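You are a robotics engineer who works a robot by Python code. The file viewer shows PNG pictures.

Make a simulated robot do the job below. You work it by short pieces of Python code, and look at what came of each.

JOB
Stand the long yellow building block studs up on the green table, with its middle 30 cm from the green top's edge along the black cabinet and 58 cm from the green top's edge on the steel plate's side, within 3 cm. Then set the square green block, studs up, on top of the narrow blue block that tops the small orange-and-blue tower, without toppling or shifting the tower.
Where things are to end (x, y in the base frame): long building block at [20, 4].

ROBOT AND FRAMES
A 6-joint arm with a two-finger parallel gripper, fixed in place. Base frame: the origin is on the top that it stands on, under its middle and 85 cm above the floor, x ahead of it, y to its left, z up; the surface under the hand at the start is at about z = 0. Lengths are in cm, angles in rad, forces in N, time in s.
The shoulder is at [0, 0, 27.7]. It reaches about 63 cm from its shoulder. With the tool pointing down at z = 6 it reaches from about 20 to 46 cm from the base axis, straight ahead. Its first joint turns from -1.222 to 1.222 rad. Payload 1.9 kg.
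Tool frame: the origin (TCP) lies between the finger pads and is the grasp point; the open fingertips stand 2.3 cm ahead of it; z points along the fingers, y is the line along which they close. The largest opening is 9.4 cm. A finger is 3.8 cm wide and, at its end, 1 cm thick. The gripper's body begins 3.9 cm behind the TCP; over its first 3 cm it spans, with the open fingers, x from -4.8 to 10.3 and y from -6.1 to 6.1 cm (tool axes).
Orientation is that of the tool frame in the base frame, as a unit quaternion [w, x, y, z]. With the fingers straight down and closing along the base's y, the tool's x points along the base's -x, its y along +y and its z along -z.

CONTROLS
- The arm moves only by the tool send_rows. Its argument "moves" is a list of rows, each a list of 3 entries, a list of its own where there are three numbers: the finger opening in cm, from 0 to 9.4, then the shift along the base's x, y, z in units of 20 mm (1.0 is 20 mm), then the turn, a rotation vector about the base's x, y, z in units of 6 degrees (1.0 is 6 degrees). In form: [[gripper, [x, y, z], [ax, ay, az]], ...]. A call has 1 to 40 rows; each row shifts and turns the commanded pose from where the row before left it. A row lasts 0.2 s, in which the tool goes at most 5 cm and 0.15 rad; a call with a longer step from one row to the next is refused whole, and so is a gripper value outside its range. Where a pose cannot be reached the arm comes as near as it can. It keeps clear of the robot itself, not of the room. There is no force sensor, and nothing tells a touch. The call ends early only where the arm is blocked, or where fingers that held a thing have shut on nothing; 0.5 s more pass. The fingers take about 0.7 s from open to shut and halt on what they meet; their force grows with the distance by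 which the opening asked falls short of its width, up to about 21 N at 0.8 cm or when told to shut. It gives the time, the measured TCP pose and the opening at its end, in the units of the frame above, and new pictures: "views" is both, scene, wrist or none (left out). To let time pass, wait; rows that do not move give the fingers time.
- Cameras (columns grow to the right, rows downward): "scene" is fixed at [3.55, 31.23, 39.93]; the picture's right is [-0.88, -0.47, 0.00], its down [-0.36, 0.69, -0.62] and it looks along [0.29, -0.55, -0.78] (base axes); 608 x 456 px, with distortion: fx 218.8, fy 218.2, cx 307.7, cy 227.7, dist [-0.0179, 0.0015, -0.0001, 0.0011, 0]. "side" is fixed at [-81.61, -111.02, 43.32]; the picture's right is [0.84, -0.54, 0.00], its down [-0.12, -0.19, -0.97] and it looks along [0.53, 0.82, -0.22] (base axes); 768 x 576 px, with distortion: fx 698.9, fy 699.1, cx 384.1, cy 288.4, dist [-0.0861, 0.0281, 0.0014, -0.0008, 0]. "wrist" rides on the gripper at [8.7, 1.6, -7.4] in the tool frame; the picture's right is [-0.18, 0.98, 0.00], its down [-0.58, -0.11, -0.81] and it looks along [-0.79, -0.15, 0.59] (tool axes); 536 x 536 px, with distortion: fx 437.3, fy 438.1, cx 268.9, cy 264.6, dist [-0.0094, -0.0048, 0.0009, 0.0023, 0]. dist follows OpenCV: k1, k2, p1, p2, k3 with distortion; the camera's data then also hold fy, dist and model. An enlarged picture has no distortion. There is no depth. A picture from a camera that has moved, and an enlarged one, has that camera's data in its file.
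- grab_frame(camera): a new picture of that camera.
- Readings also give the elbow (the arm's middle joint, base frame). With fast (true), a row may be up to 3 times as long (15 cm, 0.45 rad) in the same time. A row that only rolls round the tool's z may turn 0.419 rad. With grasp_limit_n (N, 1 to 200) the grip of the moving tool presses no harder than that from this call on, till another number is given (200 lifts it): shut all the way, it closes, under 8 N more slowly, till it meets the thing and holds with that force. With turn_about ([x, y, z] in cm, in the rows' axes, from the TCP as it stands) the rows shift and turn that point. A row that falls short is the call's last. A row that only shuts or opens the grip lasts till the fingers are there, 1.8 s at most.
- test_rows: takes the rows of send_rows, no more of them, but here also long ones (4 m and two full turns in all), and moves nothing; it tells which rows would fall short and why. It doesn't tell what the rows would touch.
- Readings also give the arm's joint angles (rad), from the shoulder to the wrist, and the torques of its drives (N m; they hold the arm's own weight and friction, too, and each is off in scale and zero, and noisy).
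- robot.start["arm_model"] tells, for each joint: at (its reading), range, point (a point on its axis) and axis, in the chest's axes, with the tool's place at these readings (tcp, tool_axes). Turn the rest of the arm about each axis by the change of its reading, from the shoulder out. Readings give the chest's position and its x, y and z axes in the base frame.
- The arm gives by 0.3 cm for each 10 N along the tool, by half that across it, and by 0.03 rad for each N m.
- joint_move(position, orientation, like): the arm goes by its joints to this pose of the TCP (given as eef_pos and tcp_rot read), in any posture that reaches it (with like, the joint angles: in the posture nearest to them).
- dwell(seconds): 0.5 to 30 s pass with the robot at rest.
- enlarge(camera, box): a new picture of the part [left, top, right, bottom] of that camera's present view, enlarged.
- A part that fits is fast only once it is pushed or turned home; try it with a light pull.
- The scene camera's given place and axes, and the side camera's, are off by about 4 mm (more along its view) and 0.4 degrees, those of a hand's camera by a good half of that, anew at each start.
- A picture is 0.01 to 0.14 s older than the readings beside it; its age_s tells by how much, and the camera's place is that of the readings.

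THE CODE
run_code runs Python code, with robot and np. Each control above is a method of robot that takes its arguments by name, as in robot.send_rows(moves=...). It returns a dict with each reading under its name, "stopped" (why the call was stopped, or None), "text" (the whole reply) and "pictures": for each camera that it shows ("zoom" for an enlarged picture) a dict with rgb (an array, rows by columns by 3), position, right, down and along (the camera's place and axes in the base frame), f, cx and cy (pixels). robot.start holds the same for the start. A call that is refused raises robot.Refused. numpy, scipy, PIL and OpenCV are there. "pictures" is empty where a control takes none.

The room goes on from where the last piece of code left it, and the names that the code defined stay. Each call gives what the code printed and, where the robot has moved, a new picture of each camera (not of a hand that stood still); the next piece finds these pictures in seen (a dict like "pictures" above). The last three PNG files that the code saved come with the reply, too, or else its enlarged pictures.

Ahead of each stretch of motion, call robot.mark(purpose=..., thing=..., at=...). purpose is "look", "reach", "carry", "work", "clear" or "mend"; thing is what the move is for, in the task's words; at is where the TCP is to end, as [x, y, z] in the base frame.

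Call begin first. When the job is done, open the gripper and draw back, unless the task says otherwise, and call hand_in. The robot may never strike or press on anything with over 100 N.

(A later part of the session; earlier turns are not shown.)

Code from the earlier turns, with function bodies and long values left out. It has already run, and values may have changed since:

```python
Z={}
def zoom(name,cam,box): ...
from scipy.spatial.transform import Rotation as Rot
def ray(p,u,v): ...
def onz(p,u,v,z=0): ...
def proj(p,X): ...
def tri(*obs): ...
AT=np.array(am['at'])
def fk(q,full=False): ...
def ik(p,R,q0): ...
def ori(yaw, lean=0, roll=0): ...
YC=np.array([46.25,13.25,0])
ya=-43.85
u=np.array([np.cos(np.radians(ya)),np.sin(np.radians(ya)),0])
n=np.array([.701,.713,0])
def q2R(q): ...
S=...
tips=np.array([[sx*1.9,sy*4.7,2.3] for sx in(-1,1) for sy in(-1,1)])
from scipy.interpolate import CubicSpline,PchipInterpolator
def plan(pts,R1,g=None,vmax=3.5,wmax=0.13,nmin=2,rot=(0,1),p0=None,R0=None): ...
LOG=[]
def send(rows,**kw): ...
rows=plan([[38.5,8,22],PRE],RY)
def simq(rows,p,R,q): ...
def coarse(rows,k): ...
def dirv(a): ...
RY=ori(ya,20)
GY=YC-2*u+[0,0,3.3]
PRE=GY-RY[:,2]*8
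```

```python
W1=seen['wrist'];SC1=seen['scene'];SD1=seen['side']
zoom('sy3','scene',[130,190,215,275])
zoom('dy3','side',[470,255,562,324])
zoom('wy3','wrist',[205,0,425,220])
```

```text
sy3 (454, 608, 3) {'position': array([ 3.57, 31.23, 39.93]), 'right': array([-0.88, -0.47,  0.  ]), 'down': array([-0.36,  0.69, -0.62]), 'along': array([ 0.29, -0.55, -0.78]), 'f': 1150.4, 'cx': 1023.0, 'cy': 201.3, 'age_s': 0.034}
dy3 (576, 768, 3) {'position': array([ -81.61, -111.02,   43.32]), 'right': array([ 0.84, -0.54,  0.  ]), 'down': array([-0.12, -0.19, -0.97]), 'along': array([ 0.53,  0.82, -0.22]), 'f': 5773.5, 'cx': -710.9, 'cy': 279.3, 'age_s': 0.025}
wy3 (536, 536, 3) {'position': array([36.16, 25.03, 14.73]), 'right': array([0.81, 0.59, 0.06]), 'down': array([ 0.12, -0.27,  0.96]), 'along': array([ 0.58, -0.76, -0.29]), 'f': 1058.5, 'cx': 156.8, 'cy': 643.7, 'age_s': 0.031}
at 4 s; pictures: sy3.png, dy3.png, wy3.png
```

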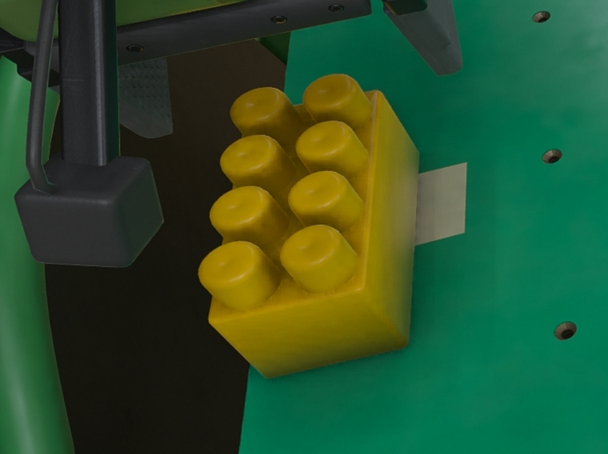

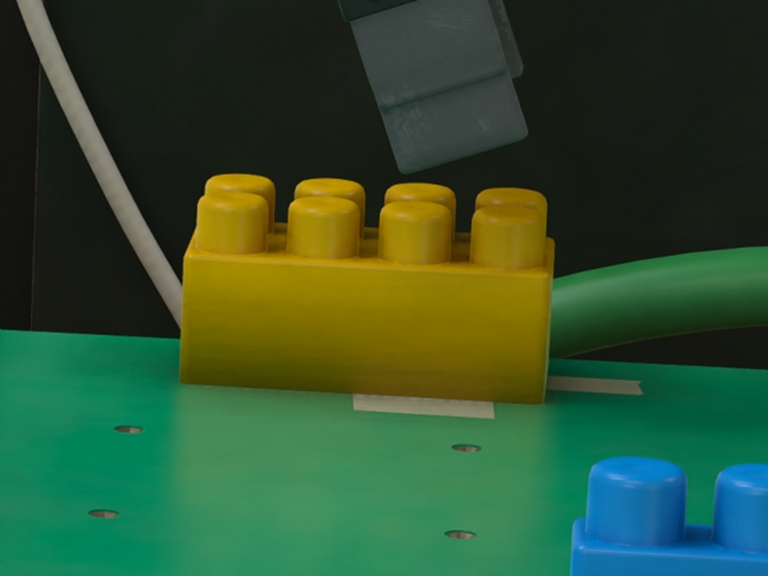

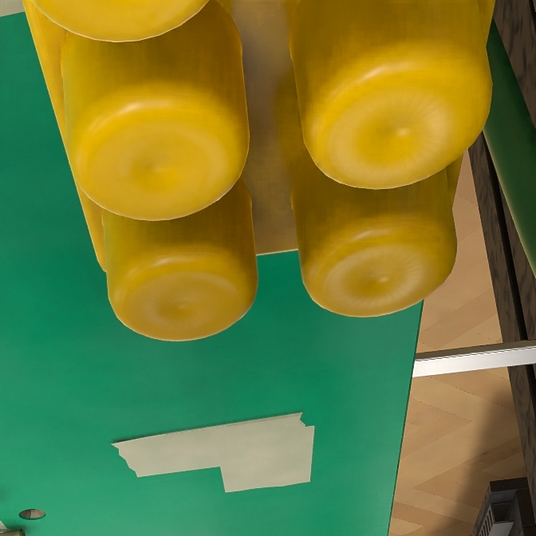

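```python
a=tri((Z['sy3'],309,245),(Z['dy3'],232,201));b=tri((Z['sy3'],329,91),(Z['dy3'],508,214))
c=tri((Z['sy3'],228,262),(Z['dy3'],240,181));d=tri((Z['sy3'],256,104),(Z['dy3'],511,196))
print(a,b,c,d)
print(tri((Z['sy3'],329,91),(Z['dy3'],508,214),(Z['wy3'],182,306)),tri((Z['sy3'],256,104),(Z['dy3'],511,196),(Z['wy3'],378,279)))
for z in (5.2,5.5,5.8):
    print(z,[onz(Z['wy3'],*q,z) for q in [(182,306),(378,279),(158,168),(396,131)]])
YC=(a[0]+b[0]+c[0]+d[0])/4;YC[2]=0
v=(b[0]-a[0]+d[0]-c[0])/2;ya=np.degrees(np.arctan2(v[1],v[0]));u=dirv(ya);print(YC,ya,np.linalg.norm(v)/3,YC@n)
for off in [0,1,1.4,2]:
    q,e=ik(YC-off*u+[0,0,3.3],ori(ya,20),S['q']);print(off,q,e)
f=robot.grab_frame(camera='scene')['pictures']['scene']
print(np.abs(f['rgb'][200:265,150:200].astype(float)-SC1['rgb'][200:265,150:200]).mean())
```

```text
(array([39.15, 21.04,  5.22]), [np.float64(0.07), np.float64(0.07)]) (array([45.  , 14.98,  5.19]), [np.float64(0.02), np.float64(0.02)]) (array([41.19, 22.98,  5.25]), [np.float64(0.03), np.float64(0.03)]) (array([47.06, 16.92,  5.18]), [np.float64(0.04), np.float64(0.04)])
(array([44.86, 14.84,  5.35]), [np.float64(0.19), np.float64(0.14), np.float64(0.25)]) (array([46.94, 16.79,  5.33]), [np.float64(0.17), np.float64(0.14), np.float64(0.24)])
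5.2 [array([45.18, 14.29,  5.2 ]), array([47.29, 16.35,  5.2 ]), array([43.14, 16.46,  5.2 ]), array([45.24, 18.53,  5.2 ])]
5.5 [array([44.89, 14.63,  5.5 ]), array([46.94, 16.63,  5.5 ]), array([42.92, 16.73,  5.5 ]), array([44.95, 18.73,  5.5 ])]
5.8 [array([44.61, 14.97,  5.8 ]), array([46.59, 16.9 ,  5.8 ]), array([42.7, 17. ,  5.8]), array([44.67, 18.94,  5.8 ])]
[43.1  18.98  0.  ] -45.96124838602473 2.81001581648376 43.74584
0 [-0.53  1.66  0.    0.21 -0.77  1.42  1.05] 0.04336666810703378
1 [-0.55  1.59  0.    0.38 -0.75  1.32  1.14] 7.978524774446183e-13
1.4 [-0.56  1.57  0.    0.42 -0.75  1.3   1.17] 4.4163794058889993e-10
2 [-0.57  1.55  0.    0.47 -0.74  1.28  1.2 ] 4.437420648874113e-14
0.770974358974359
at 4 s; pictures: none, as the robot has not moved
```

```python
YC=np.array([42.95,18.9,0]);ya=-46;u=dirv(ya);OFF=1.5
RY=ori(ya,20);GY=YC-OFF*u+[0,0,3.55]
rows=plan([GY+[-0.15,0.05,4.9],GY],RY,vmax=1.6)
t=robot.test_rows(moves=rows)['text'];print(len(rows),t)
if 'every row' in t:
    robot.mark(purpose='reach',thing='long yellow building block',at=GY.tolist())
    r=send(rows)
    zoom('sy4','scene',[110,170,230,280])
    zoom('dy4','side',[460,235,570,317])
```

```text
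8 every row is in reach
time: 5.9
eef_pos: [41.86, 19.83, 3.37]
tcp_rot: [0.16, 0.386, 0.906, -0.068]
grip_width: 9.41
joint angles: [-0.565, 1.515, 0.0, 0.555, -0.737, 1.216, 1.236]
joint torques: [0.07, -9.59, 0.12, -2.88, -0.25, -0.23, 0.05]
elbow: [21.94, 13.64, 26.73]
joints allow a turn about the tool's z of: [1.745, -4.189]
chest position: [-0.09, 0.01, 27.61]
chest axes: [[1.0, 0.0, 0.0], [0.0, 1.0, 0.0], [0.0, 0.0, 1.0]]
cmd [41.91 19.98  3.55] rot err deg [-0.   -0.03 -0.15]
sy4 (454, 608, 3) {'position': array([ 3.57, 31.23, 39.93]), 'right': array([-0.88, -0.47,  0.  ]), 'down': array([-0.36,  0.69, -0.62]), 'along': array([ 0.29, -0.55, -0.78]), 'f': 886.2, 'cx': 869.7, 'cy': 238.2, 'age_s': 0.039}
dy4 (576, 768, 3) {'position': array([ -81.61, -111.02,   43.32]), 'right': array([ 0.84, -0.54,  0.  ]), 'down': array([-0.12, -0.19, -0.97]), 'along': array([ 0.53,  0.82, -0.22]), 'f': 4822.1, 'cx': -524.2, 'cy': 374.8, 'age_s': 0.03}
at 6 s; pictures: scene, wrist, side, sy4.png, dy4.png
```

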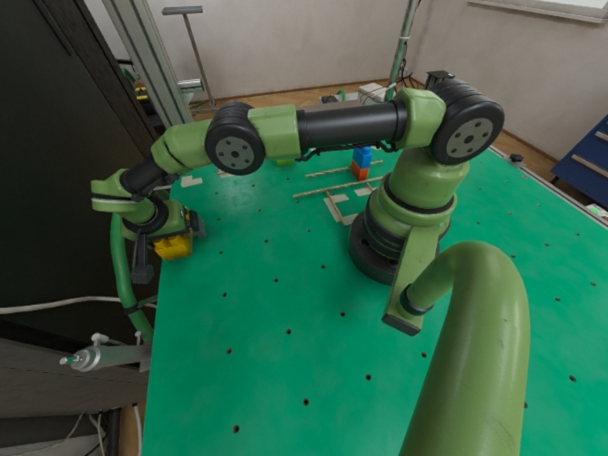

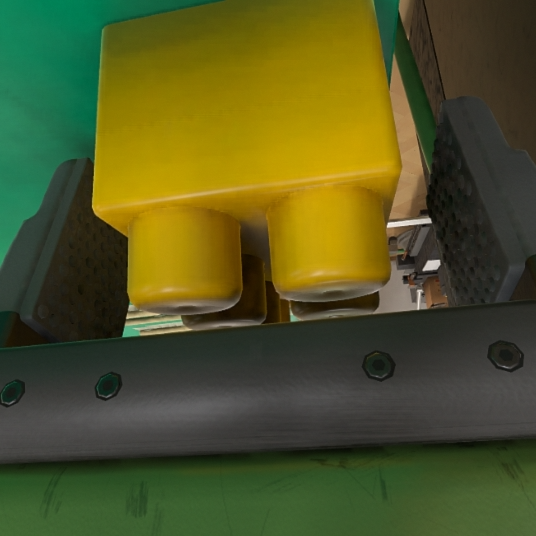

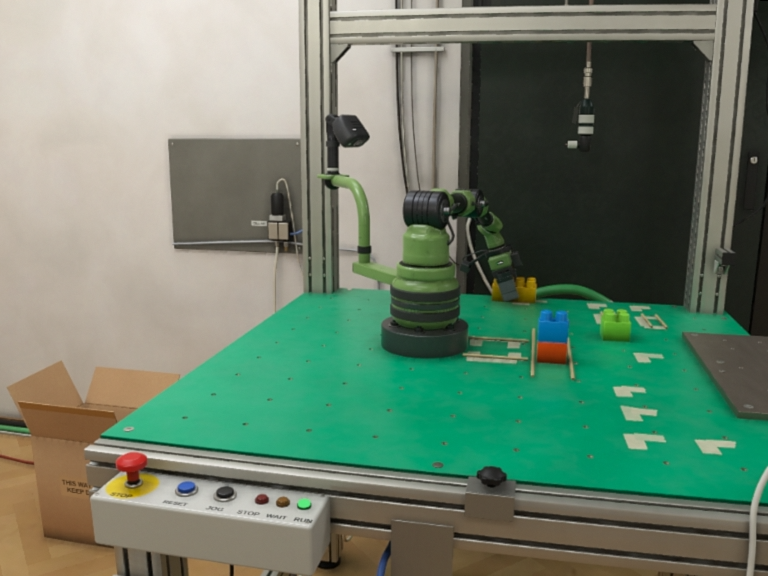

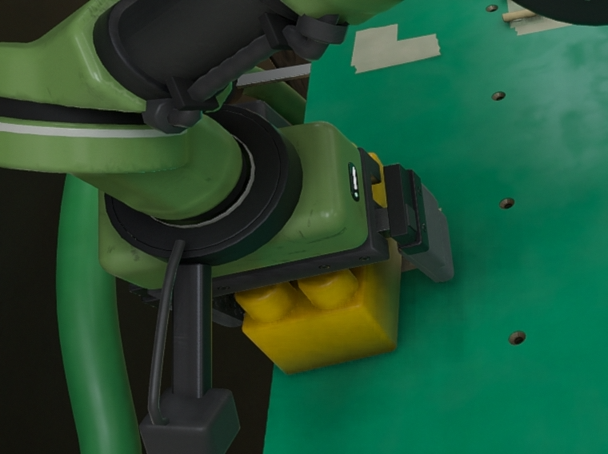

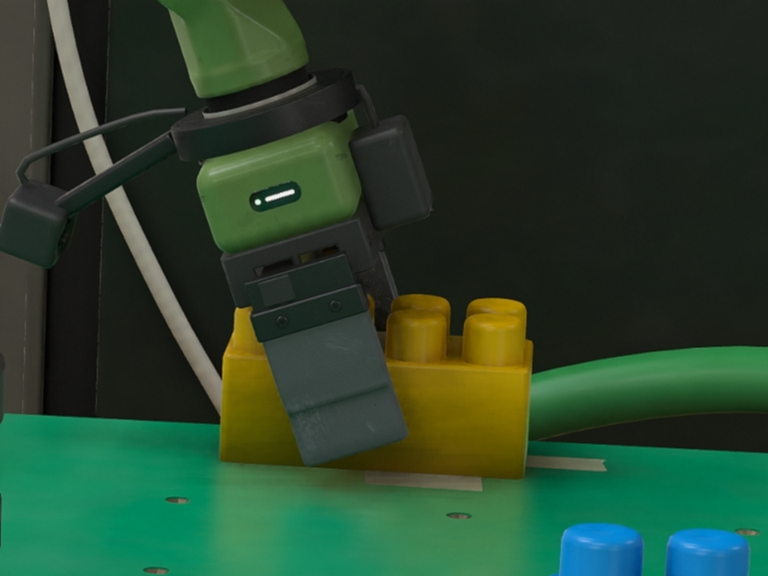

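```python
W2=seen['wrist']
r=send([[0.0,[0,0,0],[0,0,0]]])
GYm=S['mp'].copy()
```

```text
time: 6.9
eef_pos: [41.86, 19.84, 3.36]
tcp_rot: [0.16, 0.386, 0.906, -0.068]
grip_width: 5.52
joint angles: [-0.565, 1.515, 0.0, 0.555, -0.738, 1.216, 1.236]
joint torques: [0.09, -9.74, 0.18, -2.67, -0.26, -0.07, 0.03]
elbow: [21.94, 13.64, 26.73]
joints allow a turn about the tool's z of: [1.745, -4.189]
chest position: [-0.09, 0.01, 27.61]
chest axes: [[1.0, 0.0, 0.0], [0.0, 1.0, 0.0], [0.0, 0.0, 1.0]]
cmd [41.91 19.98  3.55] rot err deg [-0.   -0.03 -0.15]
at 7 s; pictures: scene, wrist, side
```

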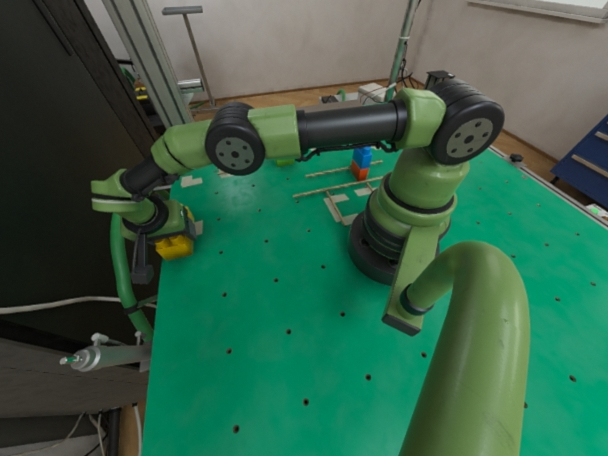

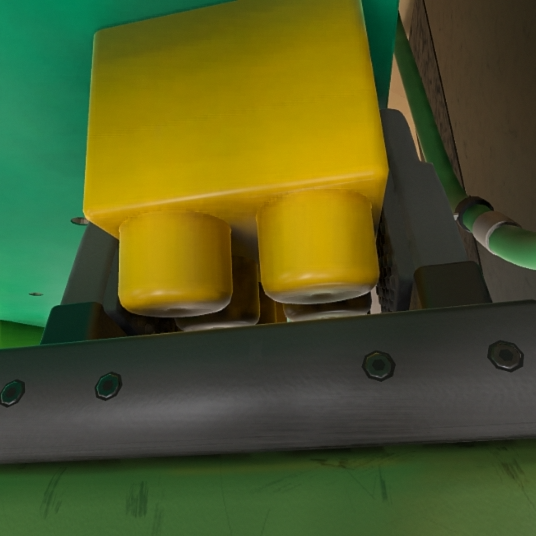

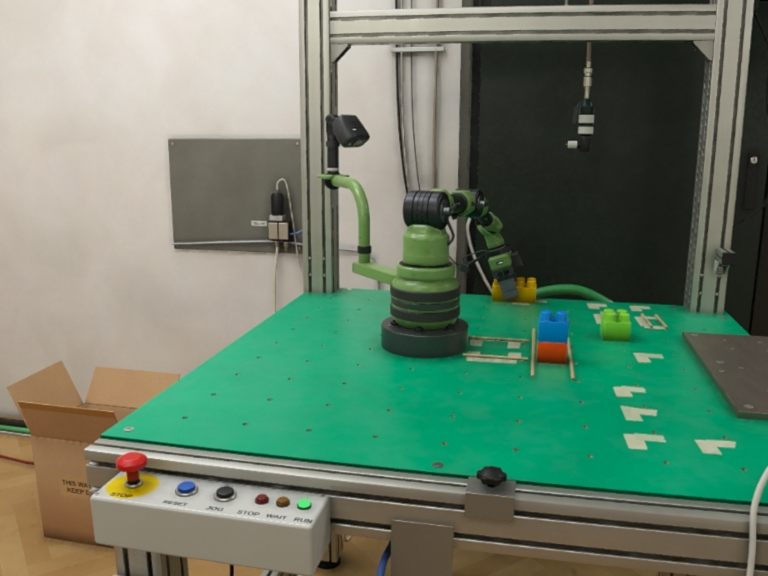

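```python
yp=-134.5;RP=ori(yp,20);GP=np.array([20.05,4.1,3.5])-OFF*dirv(yp)
rows=plan([GY+[-.5,-.3,3.5],[32,13,10],GP+[1.2,0.8,4.2],GP+[0,0,1.2]],RP,rot=(.1,.88),vmax=3,wmax=.135)
t=robot.test_rows(moves=rows+plan([GP],RP,p0=GP+[0,0,1.2],R0=RP))['text'];print(len(rows),t)
if 'every row' in t:
    robot.mark(purpose='carry',thing='long yellow building block',at=GP.tolist())
    r=send(rows)
    zoom('sy5','scene',[235,175,355,285])
    zoom('dy5','side',[430,260,560,357])
```

```text
20 every row is in reach
time: 11.4
eef_pos: [20.92, 4.95, 4.8]
tcp_rot: [0.067, 0.908, 0.38, -0.16]
grip_width: 5.52
joint angles: [-0.347, 0.962, 0.0, 2.1, -0.489, 0.489, 2.93]
joint torques: [0.73, -6.15, -0.05, -0.18, -0.09, 0.22, 0.08]
elbow: [21.31, 7.6, 40.48]
joints allow a turn about the tool's z of: [0.0, -5.934]
chest position: [-0.09, 0.01, 27.61]
chest axes: [[1.0, 0.0, 0.0], [0.0, 1.0, 0.0], [0.0, 0.0, 1.0]]
cmd [21.1   5.17  4.7 ] rot err deg [ 0.01 -0.01 -0.08]
sy5 (454, 608, 3) {'position': array([ 3.57, 31.23, 39.93]), 'right': array([-0.88, -0.47,  0.  ]), 'down': array([-0.36,  0.69, -0.62]), 'along': array([ 0.29, -0.55, -0.78]), 'f': 897.8, 'cx': 356.6, 'cy': 217.4, 'age_s': 0.025}
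dy5 (576, 768, 3) {'position': array([ -81.61, -111.02,   43.32]), 'right': array([ 0.84, -0.54,  0.  ]), 'down': array([-0.12, -0.19, -0.97]), 'along': array([ 0.53,  0.82, -0.22]), 'f': 4092.5, 'cx': -269.1, 'cy': 169.7, 'age_s': 0.016}
at 11 s; pictures: scene, wrist, side, sy5.png, dy5.png
```

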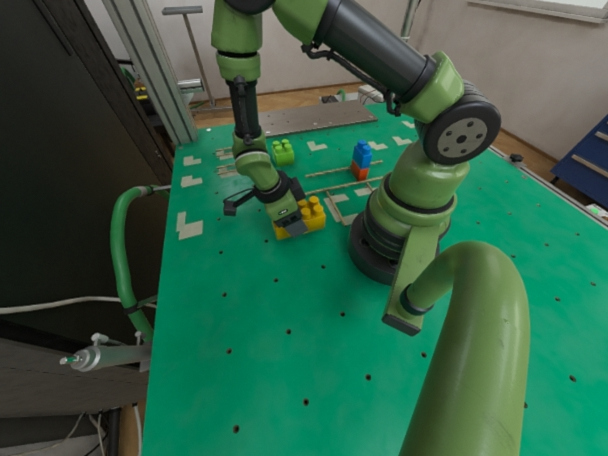

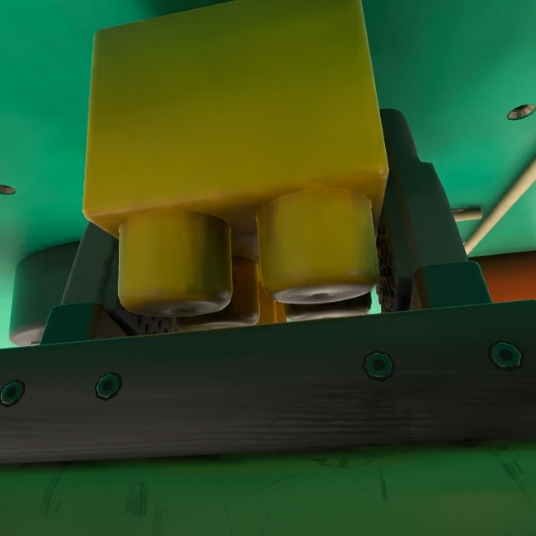

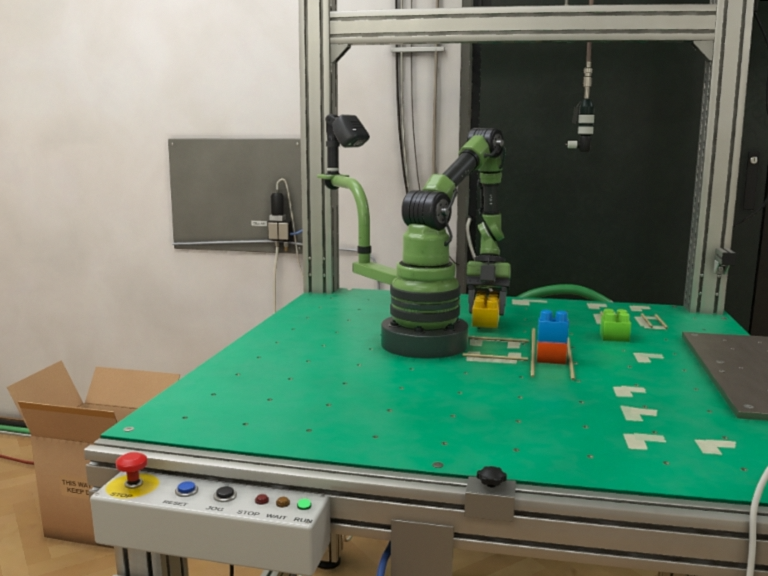

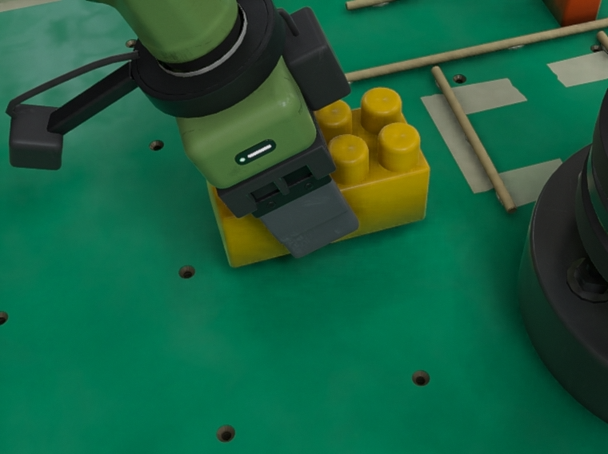

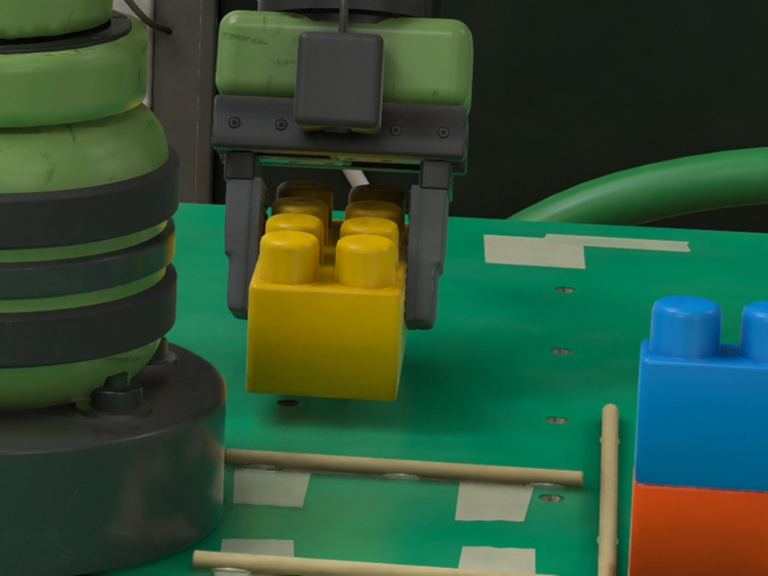

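```python
GP=S['p']+[0.05,0.05,-1.45]
robot.mark(purpose='carry',thing='long yellow building block',at=GP.tolist())
r=send(plan([GP],RP,vmax=0.55))
zoom('sg6','scene',[255,125,315,185])
zoom('dg6','side',[576,295,656,355])
zoom('dy6','side',[430,260,560,357])
```

```text
time: 12.4
eef_pos: [21.08, 5.13, 3.38]
tcp_rot: [0.067, 0.909, 0.379, -0.161]
grip_width: 5.52
joint angles: [-0.349, 1.014, 0.0, 2.072, -0.506, 0.464, 2.964]
joint torques: [0.02, -5.17, 0.12, -0.27, 0.15, -0.51, -0.02]
elbow: [22.09, 7.91, 39.04]
joints allow a turn about the tool's z of: [0.0, -5.934]
chest position: [-0.09, 0.01, 27.61]
chest axes: [[1.0, 0.0, 0.0], [0.0, 1.0, 0.0], [0.0, 0.0, 1.0]]
cmd [21.15  5.22  3.25] rot err deg [-0.05  0.07 -0.24]
sg6 (454, 608, 3) {'position': array([ 3.57, 31.23, 39.93]), 'right': array([-0.88, -0.47,  0.  ]), 'down': array([-0.36,  0.69, -0.62]), 'along': array([ 0.29, -0.55, -0.78]), 'f': 1639.2, 'cx': 475.4, 'cy': 775.5, 'age_s': 0.04}
dg6 (576, 768, 3) {'position': array([ -81.61, -111.02,   43.32]), 'right': array([ 0.84, -0.54,  0.  ]), 'down': array([-0.12, -0.19, -0.97]), 'along': array([ 0.53,  0.82, -0.22]), 'f': 6502.5, 'cx': -1798.3, 'cy': -55.8, 'age_s': 0.03}
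dy6 (576, 768, 3) {'position': array([ -81.61, -111.02,   43.32]), 'right': array([ 0.84, -0.54,  0.  ]), 'down': array([-0.12, -0.19, -0.97]), 'along': array([ 0.53,  0.82, -0.22]), 'f': 4092.5, 'cx': -269.1, 'cy': 169.7, 'age_s': 0.03}
at 12 s; pictures: scene, wrist, side, sg6.png, dg6.png, dy6.png
```

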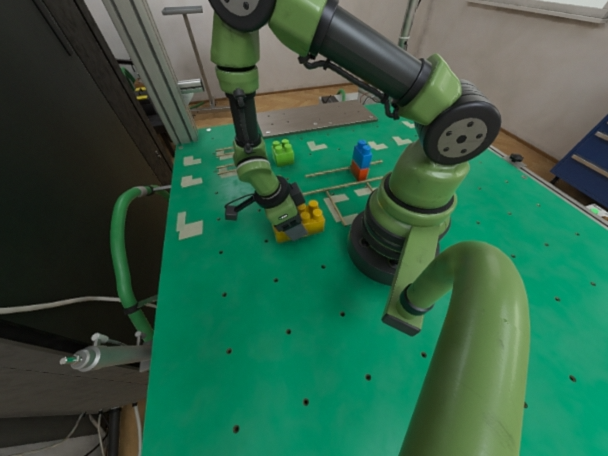

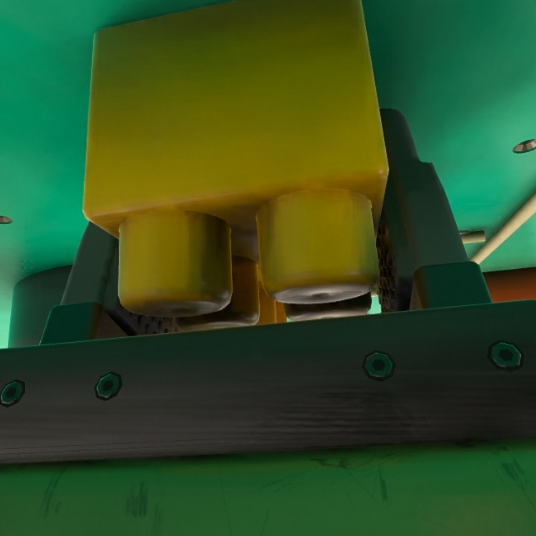

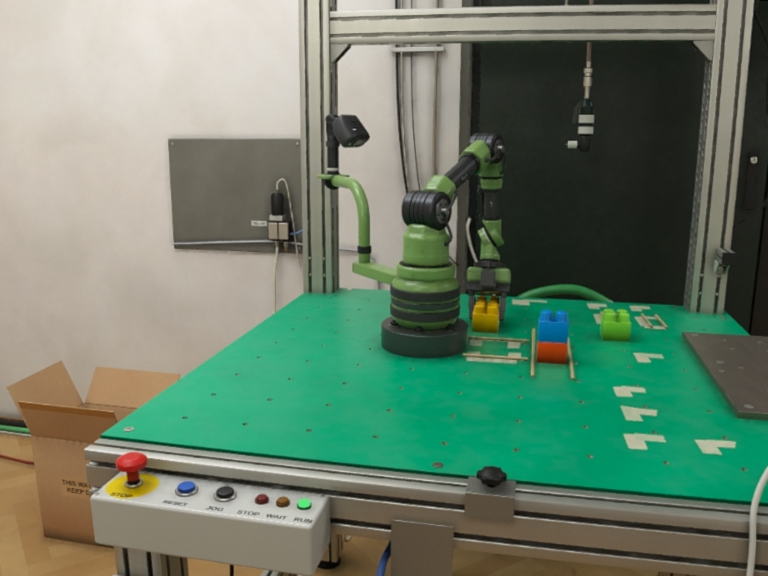

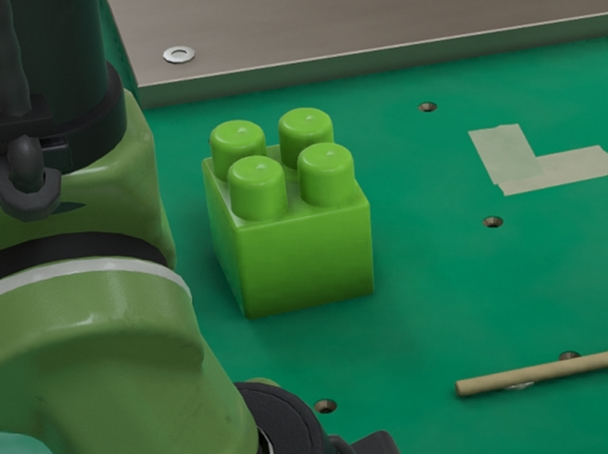

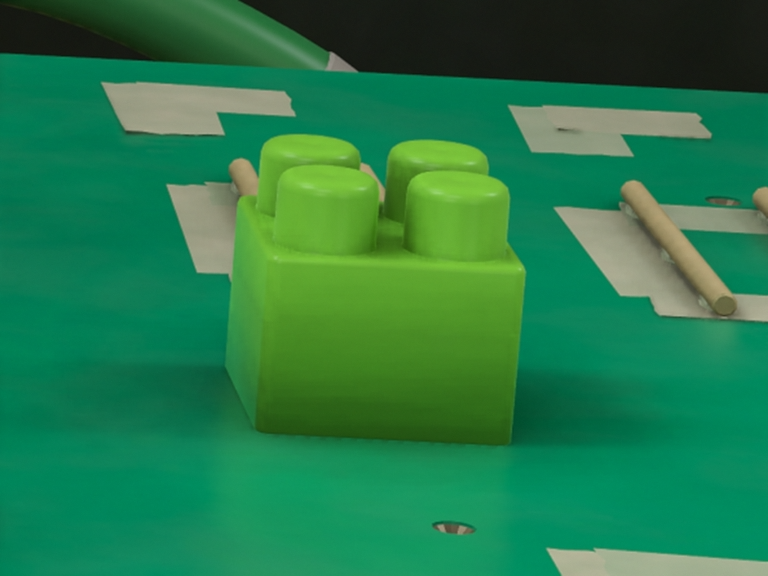

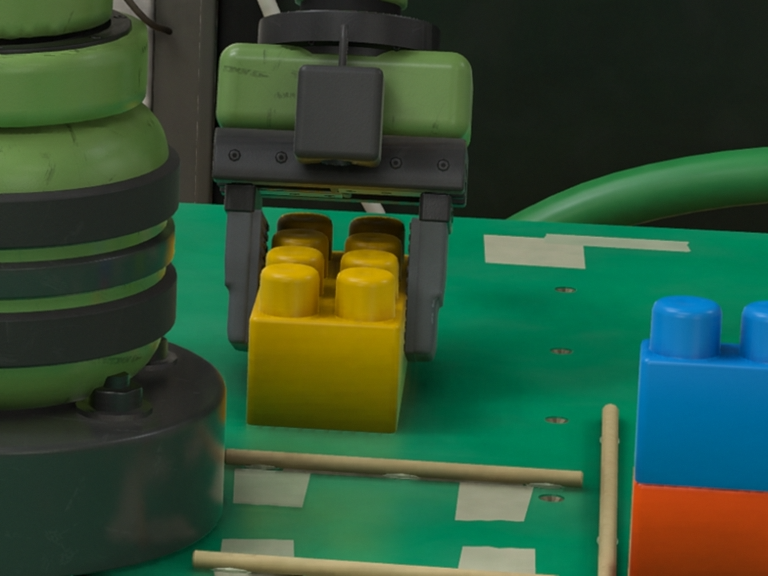

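```python
GC=np.array([37.9,-17.95,0]);RG_=ori(-132.7,0);GG=GC+[0,0,3.3];PG=GC+[0,0,10.5]
TC=np.array([14.8,-21.55,0]);RT=ori(-135.3,0)
up=S['p']-RP[:,2]*7.5
allrows=plan([up,[31,-6,14],GC+[-0.5,0.8,12],PG],RG_,g=9.0,rot=(.18,.9),vmax=3.2)
r2=plan([GG],RG_,p0=PG,R0=RG_,g=9);r3=plan([GG+[0,0,7],[28,-20,17],TC+[0,0,16],TC+[0,0,11]],RT,p0=GG,R0=RG_,g=9)
t=robot.test_rows(moves=allrows+r2+r3)['text'];print(len(allrows),t)
print(simq(allrows+r2+r3,S['p'],S['R'],S['q'])[::3])
if 'every row' in t:
    robot.mark(purpose='clear',thing='long yellow building block',at=up.tolist())
    r=send([[9.0,[0,0,0],[0,0,0]]])
    robot.mark(purpose='reach',thing='square green block',at=GG.tolist())
    r=send(allrows)
    zoom('sg7','scene',[235,100,335,185])
    zoom('dg7','side',[556,255,686,352])
    zoom('sy7','scene',[255,185,345,255])
```

```text
Traceback (most recent call last):
  File "code15", line 7, in <module>
    t=robot.test_rows(moves=allrows+r2+r3)['text'];print(len(allrows),t)
      ~~~~~~~~~~~~~~~^^^^^^^^^^^^^^^^^^^^^
Refused: the rows must be a list of 1 to 40 entries
at 12 s; pictures: none, as the robot has not moved
```

```python
t=robot.test_rows(moves=allrows+coarse(r2,2)+coarse(r3,2))['text'];print(len(allrows),t)
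print(simq(allrows+r2+r3,S['p'],S['R'],S['q'])[::3])
if 'every row' in t:
    robot.mark(purpose='clear',thing='long yellow building block',at=up.tolist())
    r=send([[9.0,[0,0,0],[0,0,0]]])
    robot.mark(purpose='reach',thing='square green block',at=GG.tolist())
    r=send(allrows)
    zoom('sg7','scene',[235,100,335,185])
    zoom('dg7','side',[556,255,686,352])
    zoom('sy7','scene',[255,185,345,255])
```

```text
20 every row is in reach
[[-0.37  0.98  0.    2.06 -0.47  0.51  2.92  0.  ]
 [-0.39  0.82  0.    2.03 -0.42  0.72  2.77  0.  ]
 [-0.31  0.72  0.    2.   -0.42  0.8   2.62  0.  ]
 [-0.02  0.69  0.    1.9  -0.43  0.82  2.31  0.  ]
 [ 0.22  0.77  0.    1.66 -0.36  0.89  1.96  0.  ]
 [ 0.38  0.93  0.    1.35 -0.29  1.01  1.68  0.  ]
 [ 0.44  1.07  0.    1.12 -0.3   1.11  1.58  0.  ]
 [ 0.44  1.25  0.    1.04 -0.27  1.    1.61  0.  ]
 [ 0.44  1.23  0.    1.05 -0.27  1.    1.61  0.  ]
 [ 0.44  1.1   0.    1.09 -0.3   1.12  1.58  0.  ]
 [ 0.53  0.82  0.    1.43 -0.28  1.04  1.52  0.  ]
 [ 0.71  0.61  0.    1.83 -0.22  0.83  1.42  0.  ]
 [ 0.94  0.49  0.    2.12 -0.16  0.62  1.26  0.  ]
 [ 0.97  0.57  0.    2.16 -0.12  0.48  1.27  0.  ]]
time: 13.2
eef_pos: [21.07, 5.23, 3.31]
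tcp_rot: [0.067, 0.909, 0.379, -0.161]
grip_width: 9.03
joint angles: [-0.353, 1.023, 0.0, 2.068, -0.506, 0.459, 2.971]
joint torques: [0.24, -7.26, 0.02, 0.09, 0.05, 0.23, -0.01]
elbow: [21.85, 8.25, 38.92]
joints allow a turn about the tool's z of: [0.0, -5.934]
chest position: [-0.09, 0.01, 27.61]
chest axes: [[1.0, 0.0, 0.0], [0.0, 1.0, 0.0], [0.0, 0.0, 1.0]]
cmd [21.15  5.22  3.25] rot err deg [-0.05  0.07 -0.24]
time: 17.7
eef_pos: [37.69, -18.18, 10.59]
tcp_rot: [0.001, 0.916, 0.4, -0.001]
grip_width: 9.03
joint angles: [0.447, 1.098, 0.0, 1.101, -0.302, 1.103, 1.576]
joint torques: [0.53, -8.83, 0.18, -2.66, 0.08, -0.11, 0.06]
elbow: [21.95, -10.65, 37.24]
joints allow a turn about the tool's z of: [1.396, -4.538]
chest position: [-0.09, 0.01, 27.61]
chest axes: [[1.0, 0.0, 0.0], [0.0, 1.0, 0.0], [0.0, 0.0, 1.0]]
cmd [ 37.9  -17.95  10.5 ] rot err deg [-0.15  0.06 -0.12]
sg7 (454, 608, 3) {'position': array([ 3.57, 31.23, 39.93]), 'right': array([-0.88, -0.47,  0.  ]), 'down': array([-0.36,  0.69, -0.62]), 'along': array([ 0.29, -0.55, -0.78]), 'f': 1152.7, 'cx': 425.2, 'cy': 680.1, 'age_s': 0.043}
dg7 (576, 768, 3) {'position': array([ -81.61, -111.02,   43.32]), 'right': array([ 0.84, -0.54,  0.  ]), 'down': array([-0.12, -0.19, -0.97]), 'along': array([ 0.53,  0.82, -0.22]), 'f': 4000.9, 'cx': -990.0, 'cy': 201.3, 'age_s': 0.033}
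sy7 (454, 608, 3) {'position': array([ 3.57, 31.23, 39.93]), 'right': array([-0.88, -0.47,  0.  ]), 'down': array([-0.36,  0.69, -0.62]), 'along': array([ 0.29, -0.55, -0.78]), 'f': 1413.0, 'cx': 354.1, 'cy': 277.3, 'age_s': 0.043}
at 18 s; pictures: scene, wrist, side, sg7.png, dg7.png, sy7.png
```

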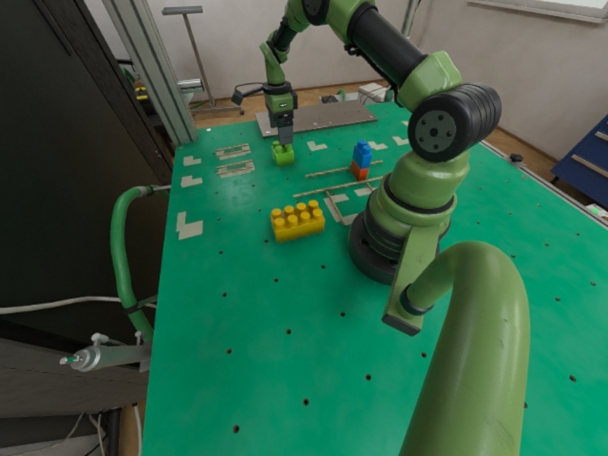

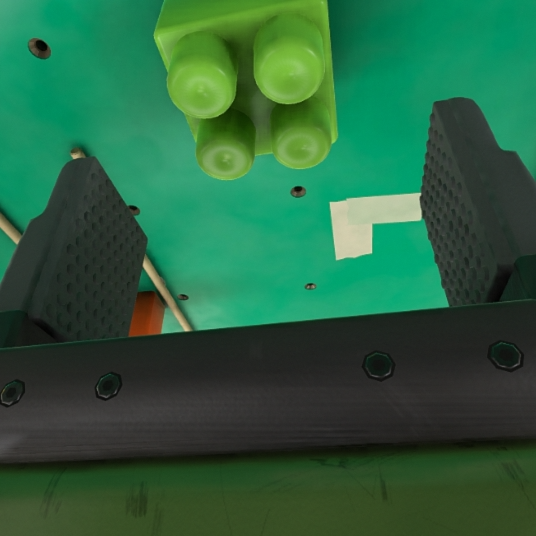

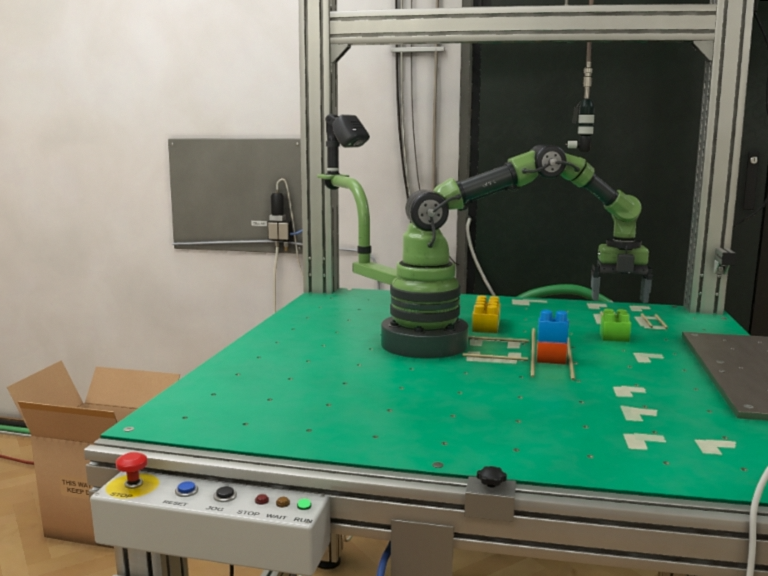

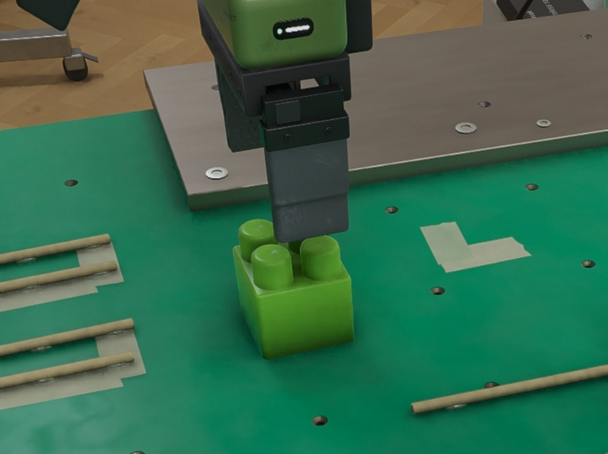

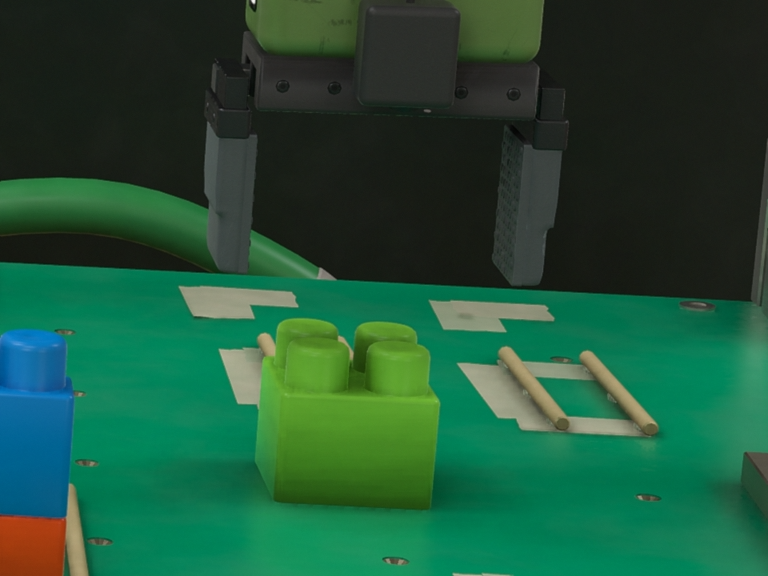

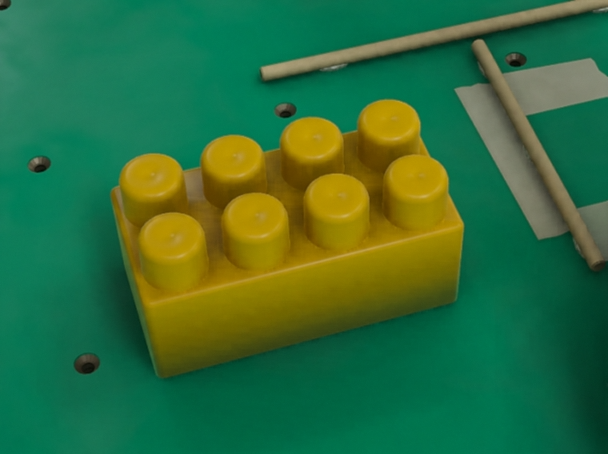

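```python
W3=seen['wrist']
print('yellow',np.mean([onz(Z['sy7'],*q,5.3) for q in [(152,176),(173,238),(391,121),(418,178)]],0))
zoom('wg7','wrist',[145,0,345,200])
for z in (5.3,5.6,5.9):
    pts=np.array([onz(W3,*q,z) for q in [(201,89),(291,74),(225,159),(302,146)]]);print(z,pts.tolist(),pts.mean(0),np.linalg.norm(pts[0]-pts[1]),np.linalg.norm(pts[0]-pts[2]))
zoom('st7','scene',[340,133,388,188])
zoom('dt7','side',[513,305,593,365])
```

```text
yellow [20.51  4.01  5.3 ]
wg7 (536, 536, 3) {'position': array([ 44.84, -12.74,  18.02]), 'right': array([ 0.59, -0.8 ,  0.  ]), 'down': array([-0.48, -0.35,  0.81]), 'along': array([-0.65, -0.48, -0.59]), 'f': 1161.3, 'cx': 333.4, 'cy': 707.3, 'age_s': 0.04}
5.3 [[37.19699651489139, -15.721275595635598, 5.300000000000001], [39.290499123492836, -17.716971549440153, 5.300000000000001], [35.22674617523704, -17.848275348918566, 5.300000000000001], [37.37452182300581, -19.76753952793326, 5.3000000000000025]] [ 37.27 -17.76   5.3 ] 2.8923270064522333 2.8993127377662944
5.6 [[37.37725603104961, -15.650962491964947, 5.6], [39.42138357812744, -17.599590144972225, 5.599999999999998], [35.45347385978334, -17.727797156727092, 5.6], [37.55059442151982, -19.60179567114238, 5.6]] [ 37.45 -17.65   5.6 ] 2.824111746866096 2.8309327203661474
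5.9 [[37.55751554720783, -15.580649388294296, 5.900000000000002], [39.55226803276204, -17.482208740504298, 5.9], [35.680201544329634, -17.607318964535615, 5.900000000000002], [37.72666702003383, -19.4360518143515, 5.900000000000002]] [ 37.63 -17.53   5.9 ] 2.755896487279964 2.7625527029659938
st7 (454, 608, 3) {'position': array([ 3.57, 31.23, 39.93]), 'right': array([-0.88, -0.47,  0.  ]), 'down': array([-0.36,  0.69, -0.62]), 'along': array([ 0.29, -0.55, -0.78]), 'f': 1788.7, 'cx': -157.5, 'cy': 780.1, 'age_s': 0.043}
dt7 (576, 768, 3) {'position': array([ -81.61, -111.02,   43.32]), 'right': array([ 0.84, -0.54,  0.  ]), 'down': array([-0.12, -0.19, -0.97]), 'along': array([ 0.53,  0.82, -0.22]), 'f': 6589.0, 'cx': -1219.3, 'cy': -153.9, 'age_s': 0.033}
at 18 s; pictures: wg7.png, st7.png, dt7.png
```

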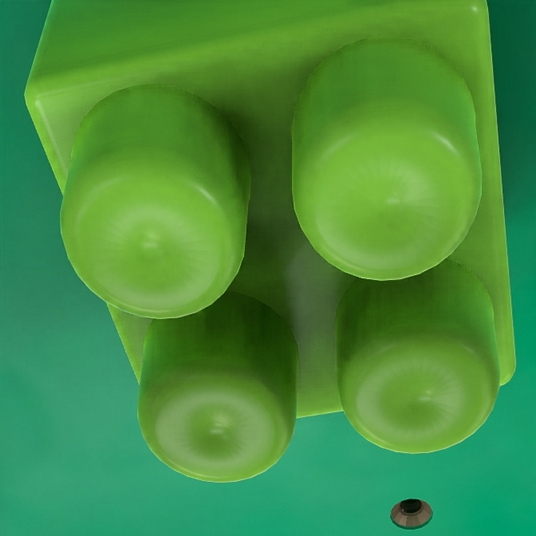

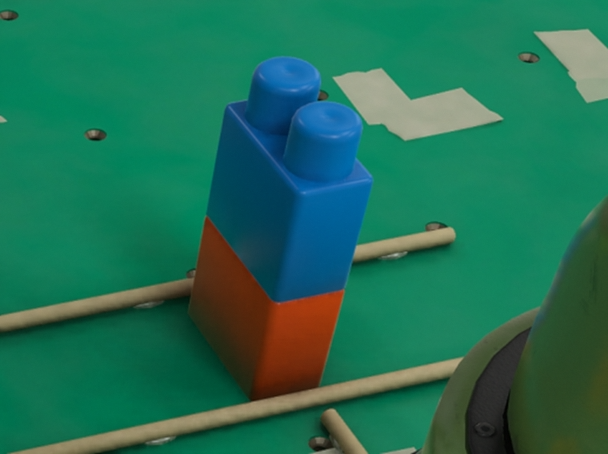

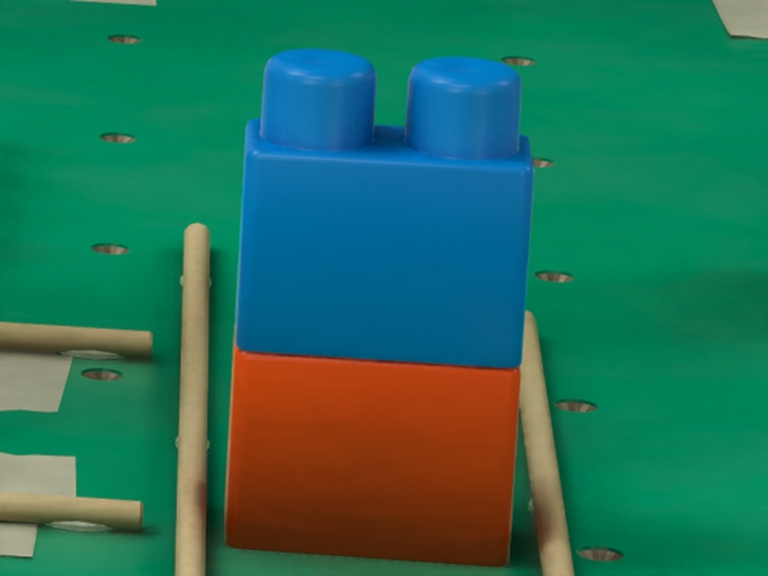

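```python
GG=np.array([37.68,-17.62,3.3])
robot.mark(purpose='reach',thing='square green block',at=GG.tolist())
r=send(plan([GG+[0,0,4],GG],RG_,vmax=1.6))
zoom('sg8','scene',[245,115,325,180])
zoom('dg8','side',[566,280,666,355])
```

```text
time: 19.3
eef_pos: [37.58, -17.9, 3.31]
tcp_rot: [0.001, 0.916, 0.4, -0.001]
grip_width: 9.03
joint angles: [0.443, 1.292, 0.0, 1.054, -0.248, 0.925, 1.635]
joint torques: [0.03, -9.9, 0.18, -2.12, 0.11, -0.12, 0.08]
elbow: [22.85, -11.02, 32.52]
joints allow a turn about the tool's z of: [1.396, -4.538]
chest position: [-0.09, 0.01, 27.61]
chest axes: [[1.0, 0.0, 0.0], [0.0, 1.0, 0.0], [0.0, 0.0, 1.0]]
cmd [ 37.68 -17.62   3.3 ] rot err deg [-0.15  0.06 -0.12]
sg8 (454, 608, 3) {'position': array([ 3.57, 31.23, 39.93]), 'right': array([-0.88, -0.47,  0.  ]), 'down': array([-0.36,  0.69, -0.62]), 'along': array([ 0.29, -0.55, -0.78]), 'f': 1508.9, 'cx': 462.1, 'cy': 784.3, 'age_s': 0.022}
dg8 (576, 768, 3) {'position': array([ -81.61, -111.02,   43.32]), 'right': array([ 0.84, -0.54,  0.  ]), 'down': array([-0.12, -0.19, -0.97]), 'along': array([ 0.53,  0.82, -0.22]), 'f': 5204.1, 'cx': -1363.5, 'cy': 69.3, 'age_s': 0.046}
at 19 s; pictures: scene, wrist, side, sg8.png, dg8.png
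```

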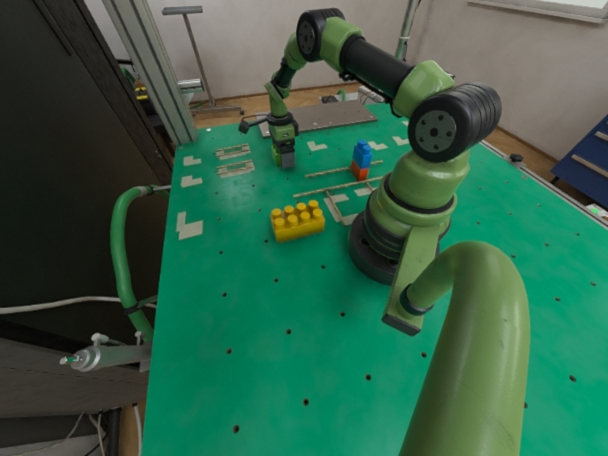

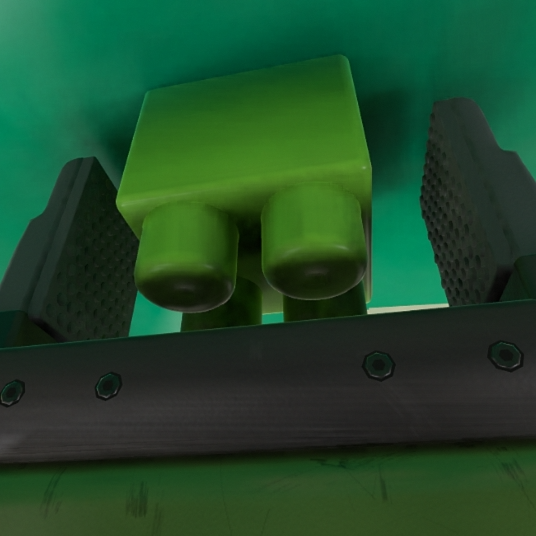

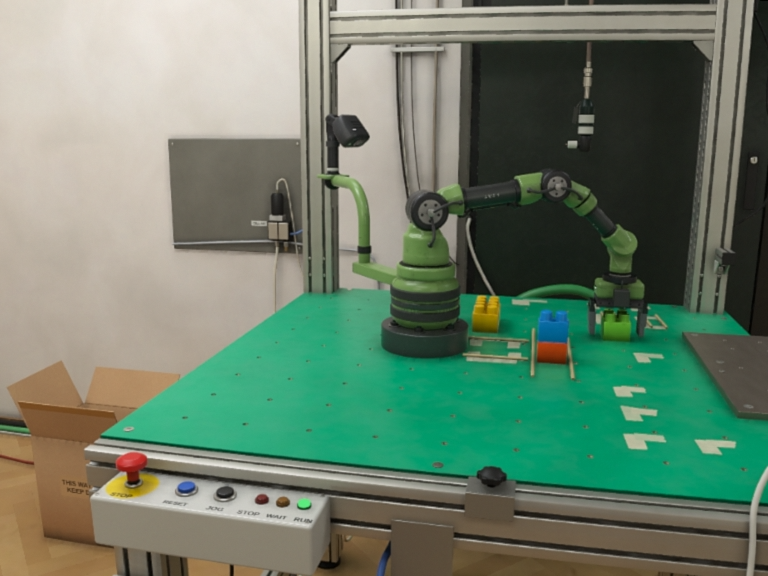

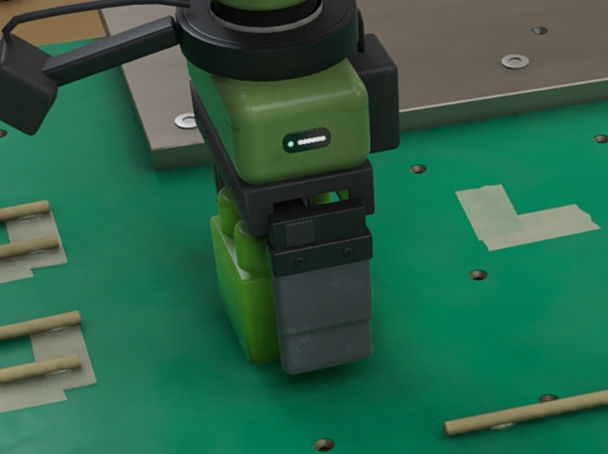

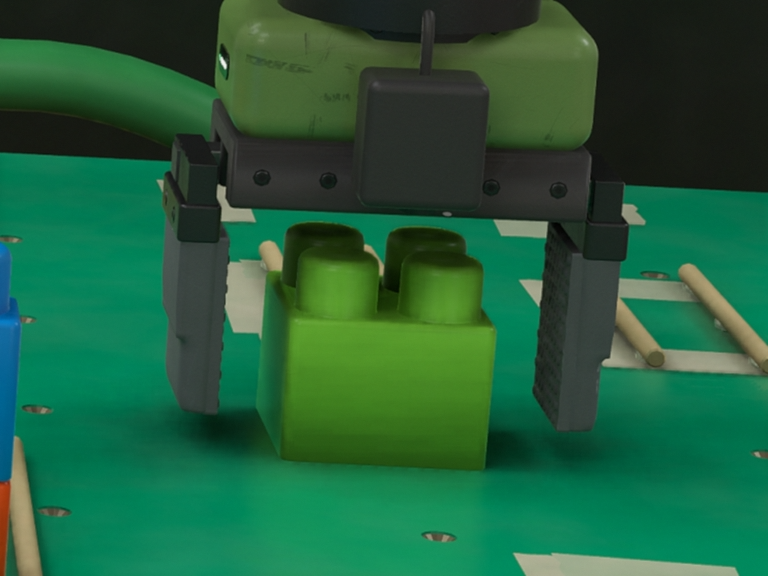

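```python
W4=seen['wrist']
r=send([[0.0,[0,0,0],[0,0,0]]])
GGm=S['mp'].copy();GGR=S['mR'].copy()
zoom('sg9','scene',[245,115,325,180])
zoom('dg9','side',[566,280,666,355])
```

```text
time: 20.5
eef_pos: [37.57, -17.86, 3.32]
tcp_rot: [0.001, 0.917, 0.4, -0.001]
grip_width: 5.49
joint angles: [0.442, 1.292, 0.0, 1.058, -0.248, 0.923, 1.637]
joint torques: [0.25, -9.45, 0.07, -2.32, 0.02, 0.0, 0.0]
elbow: [22.92, -11.15, 32.73]
joints allow a turn about the tool's z of: [1.396, -4.538]
chest position: [-0.09, 0.01, 27.61]
chest axes: [[1.0, 0.0, 0.0], [0.0, 1.0, 0.0], [0.0, 0.0, 1.0]]
cmd [ 37.68 -17.62   3.3 ] rot err deg [-0.15  0.06 -0.17]
sg9 (454, 608, 3) {'position': array([ 3.57, 31.23, 39.93]), 'right': array([-0.88, -0.47,  0.  ]), 'down': array([-0.36,  0.69, -0.62]), 'along': array([ 0.29, -0.55, -0.78]), 'f': 1508.9, 'cx': 462.1, 'cy': 784.3, 'age_s': 0.019}
dg9 (576, 768, 3) {'position': array([ -81.61, -111.02,   43.32]), 'right': array([ 0.84, -0.54,  0.  ]), 'down': array([-0.12, -0.19, -0.97]), 'along': array([ 0.53,  0.82, -0.22]), 'f': 5204.1, 'cx': -1363.5, 'cy': 69.3, 'age_s': 0.043}
at 21 s; pictures: scene, wrist, side, sg9.png, dg9.png
```

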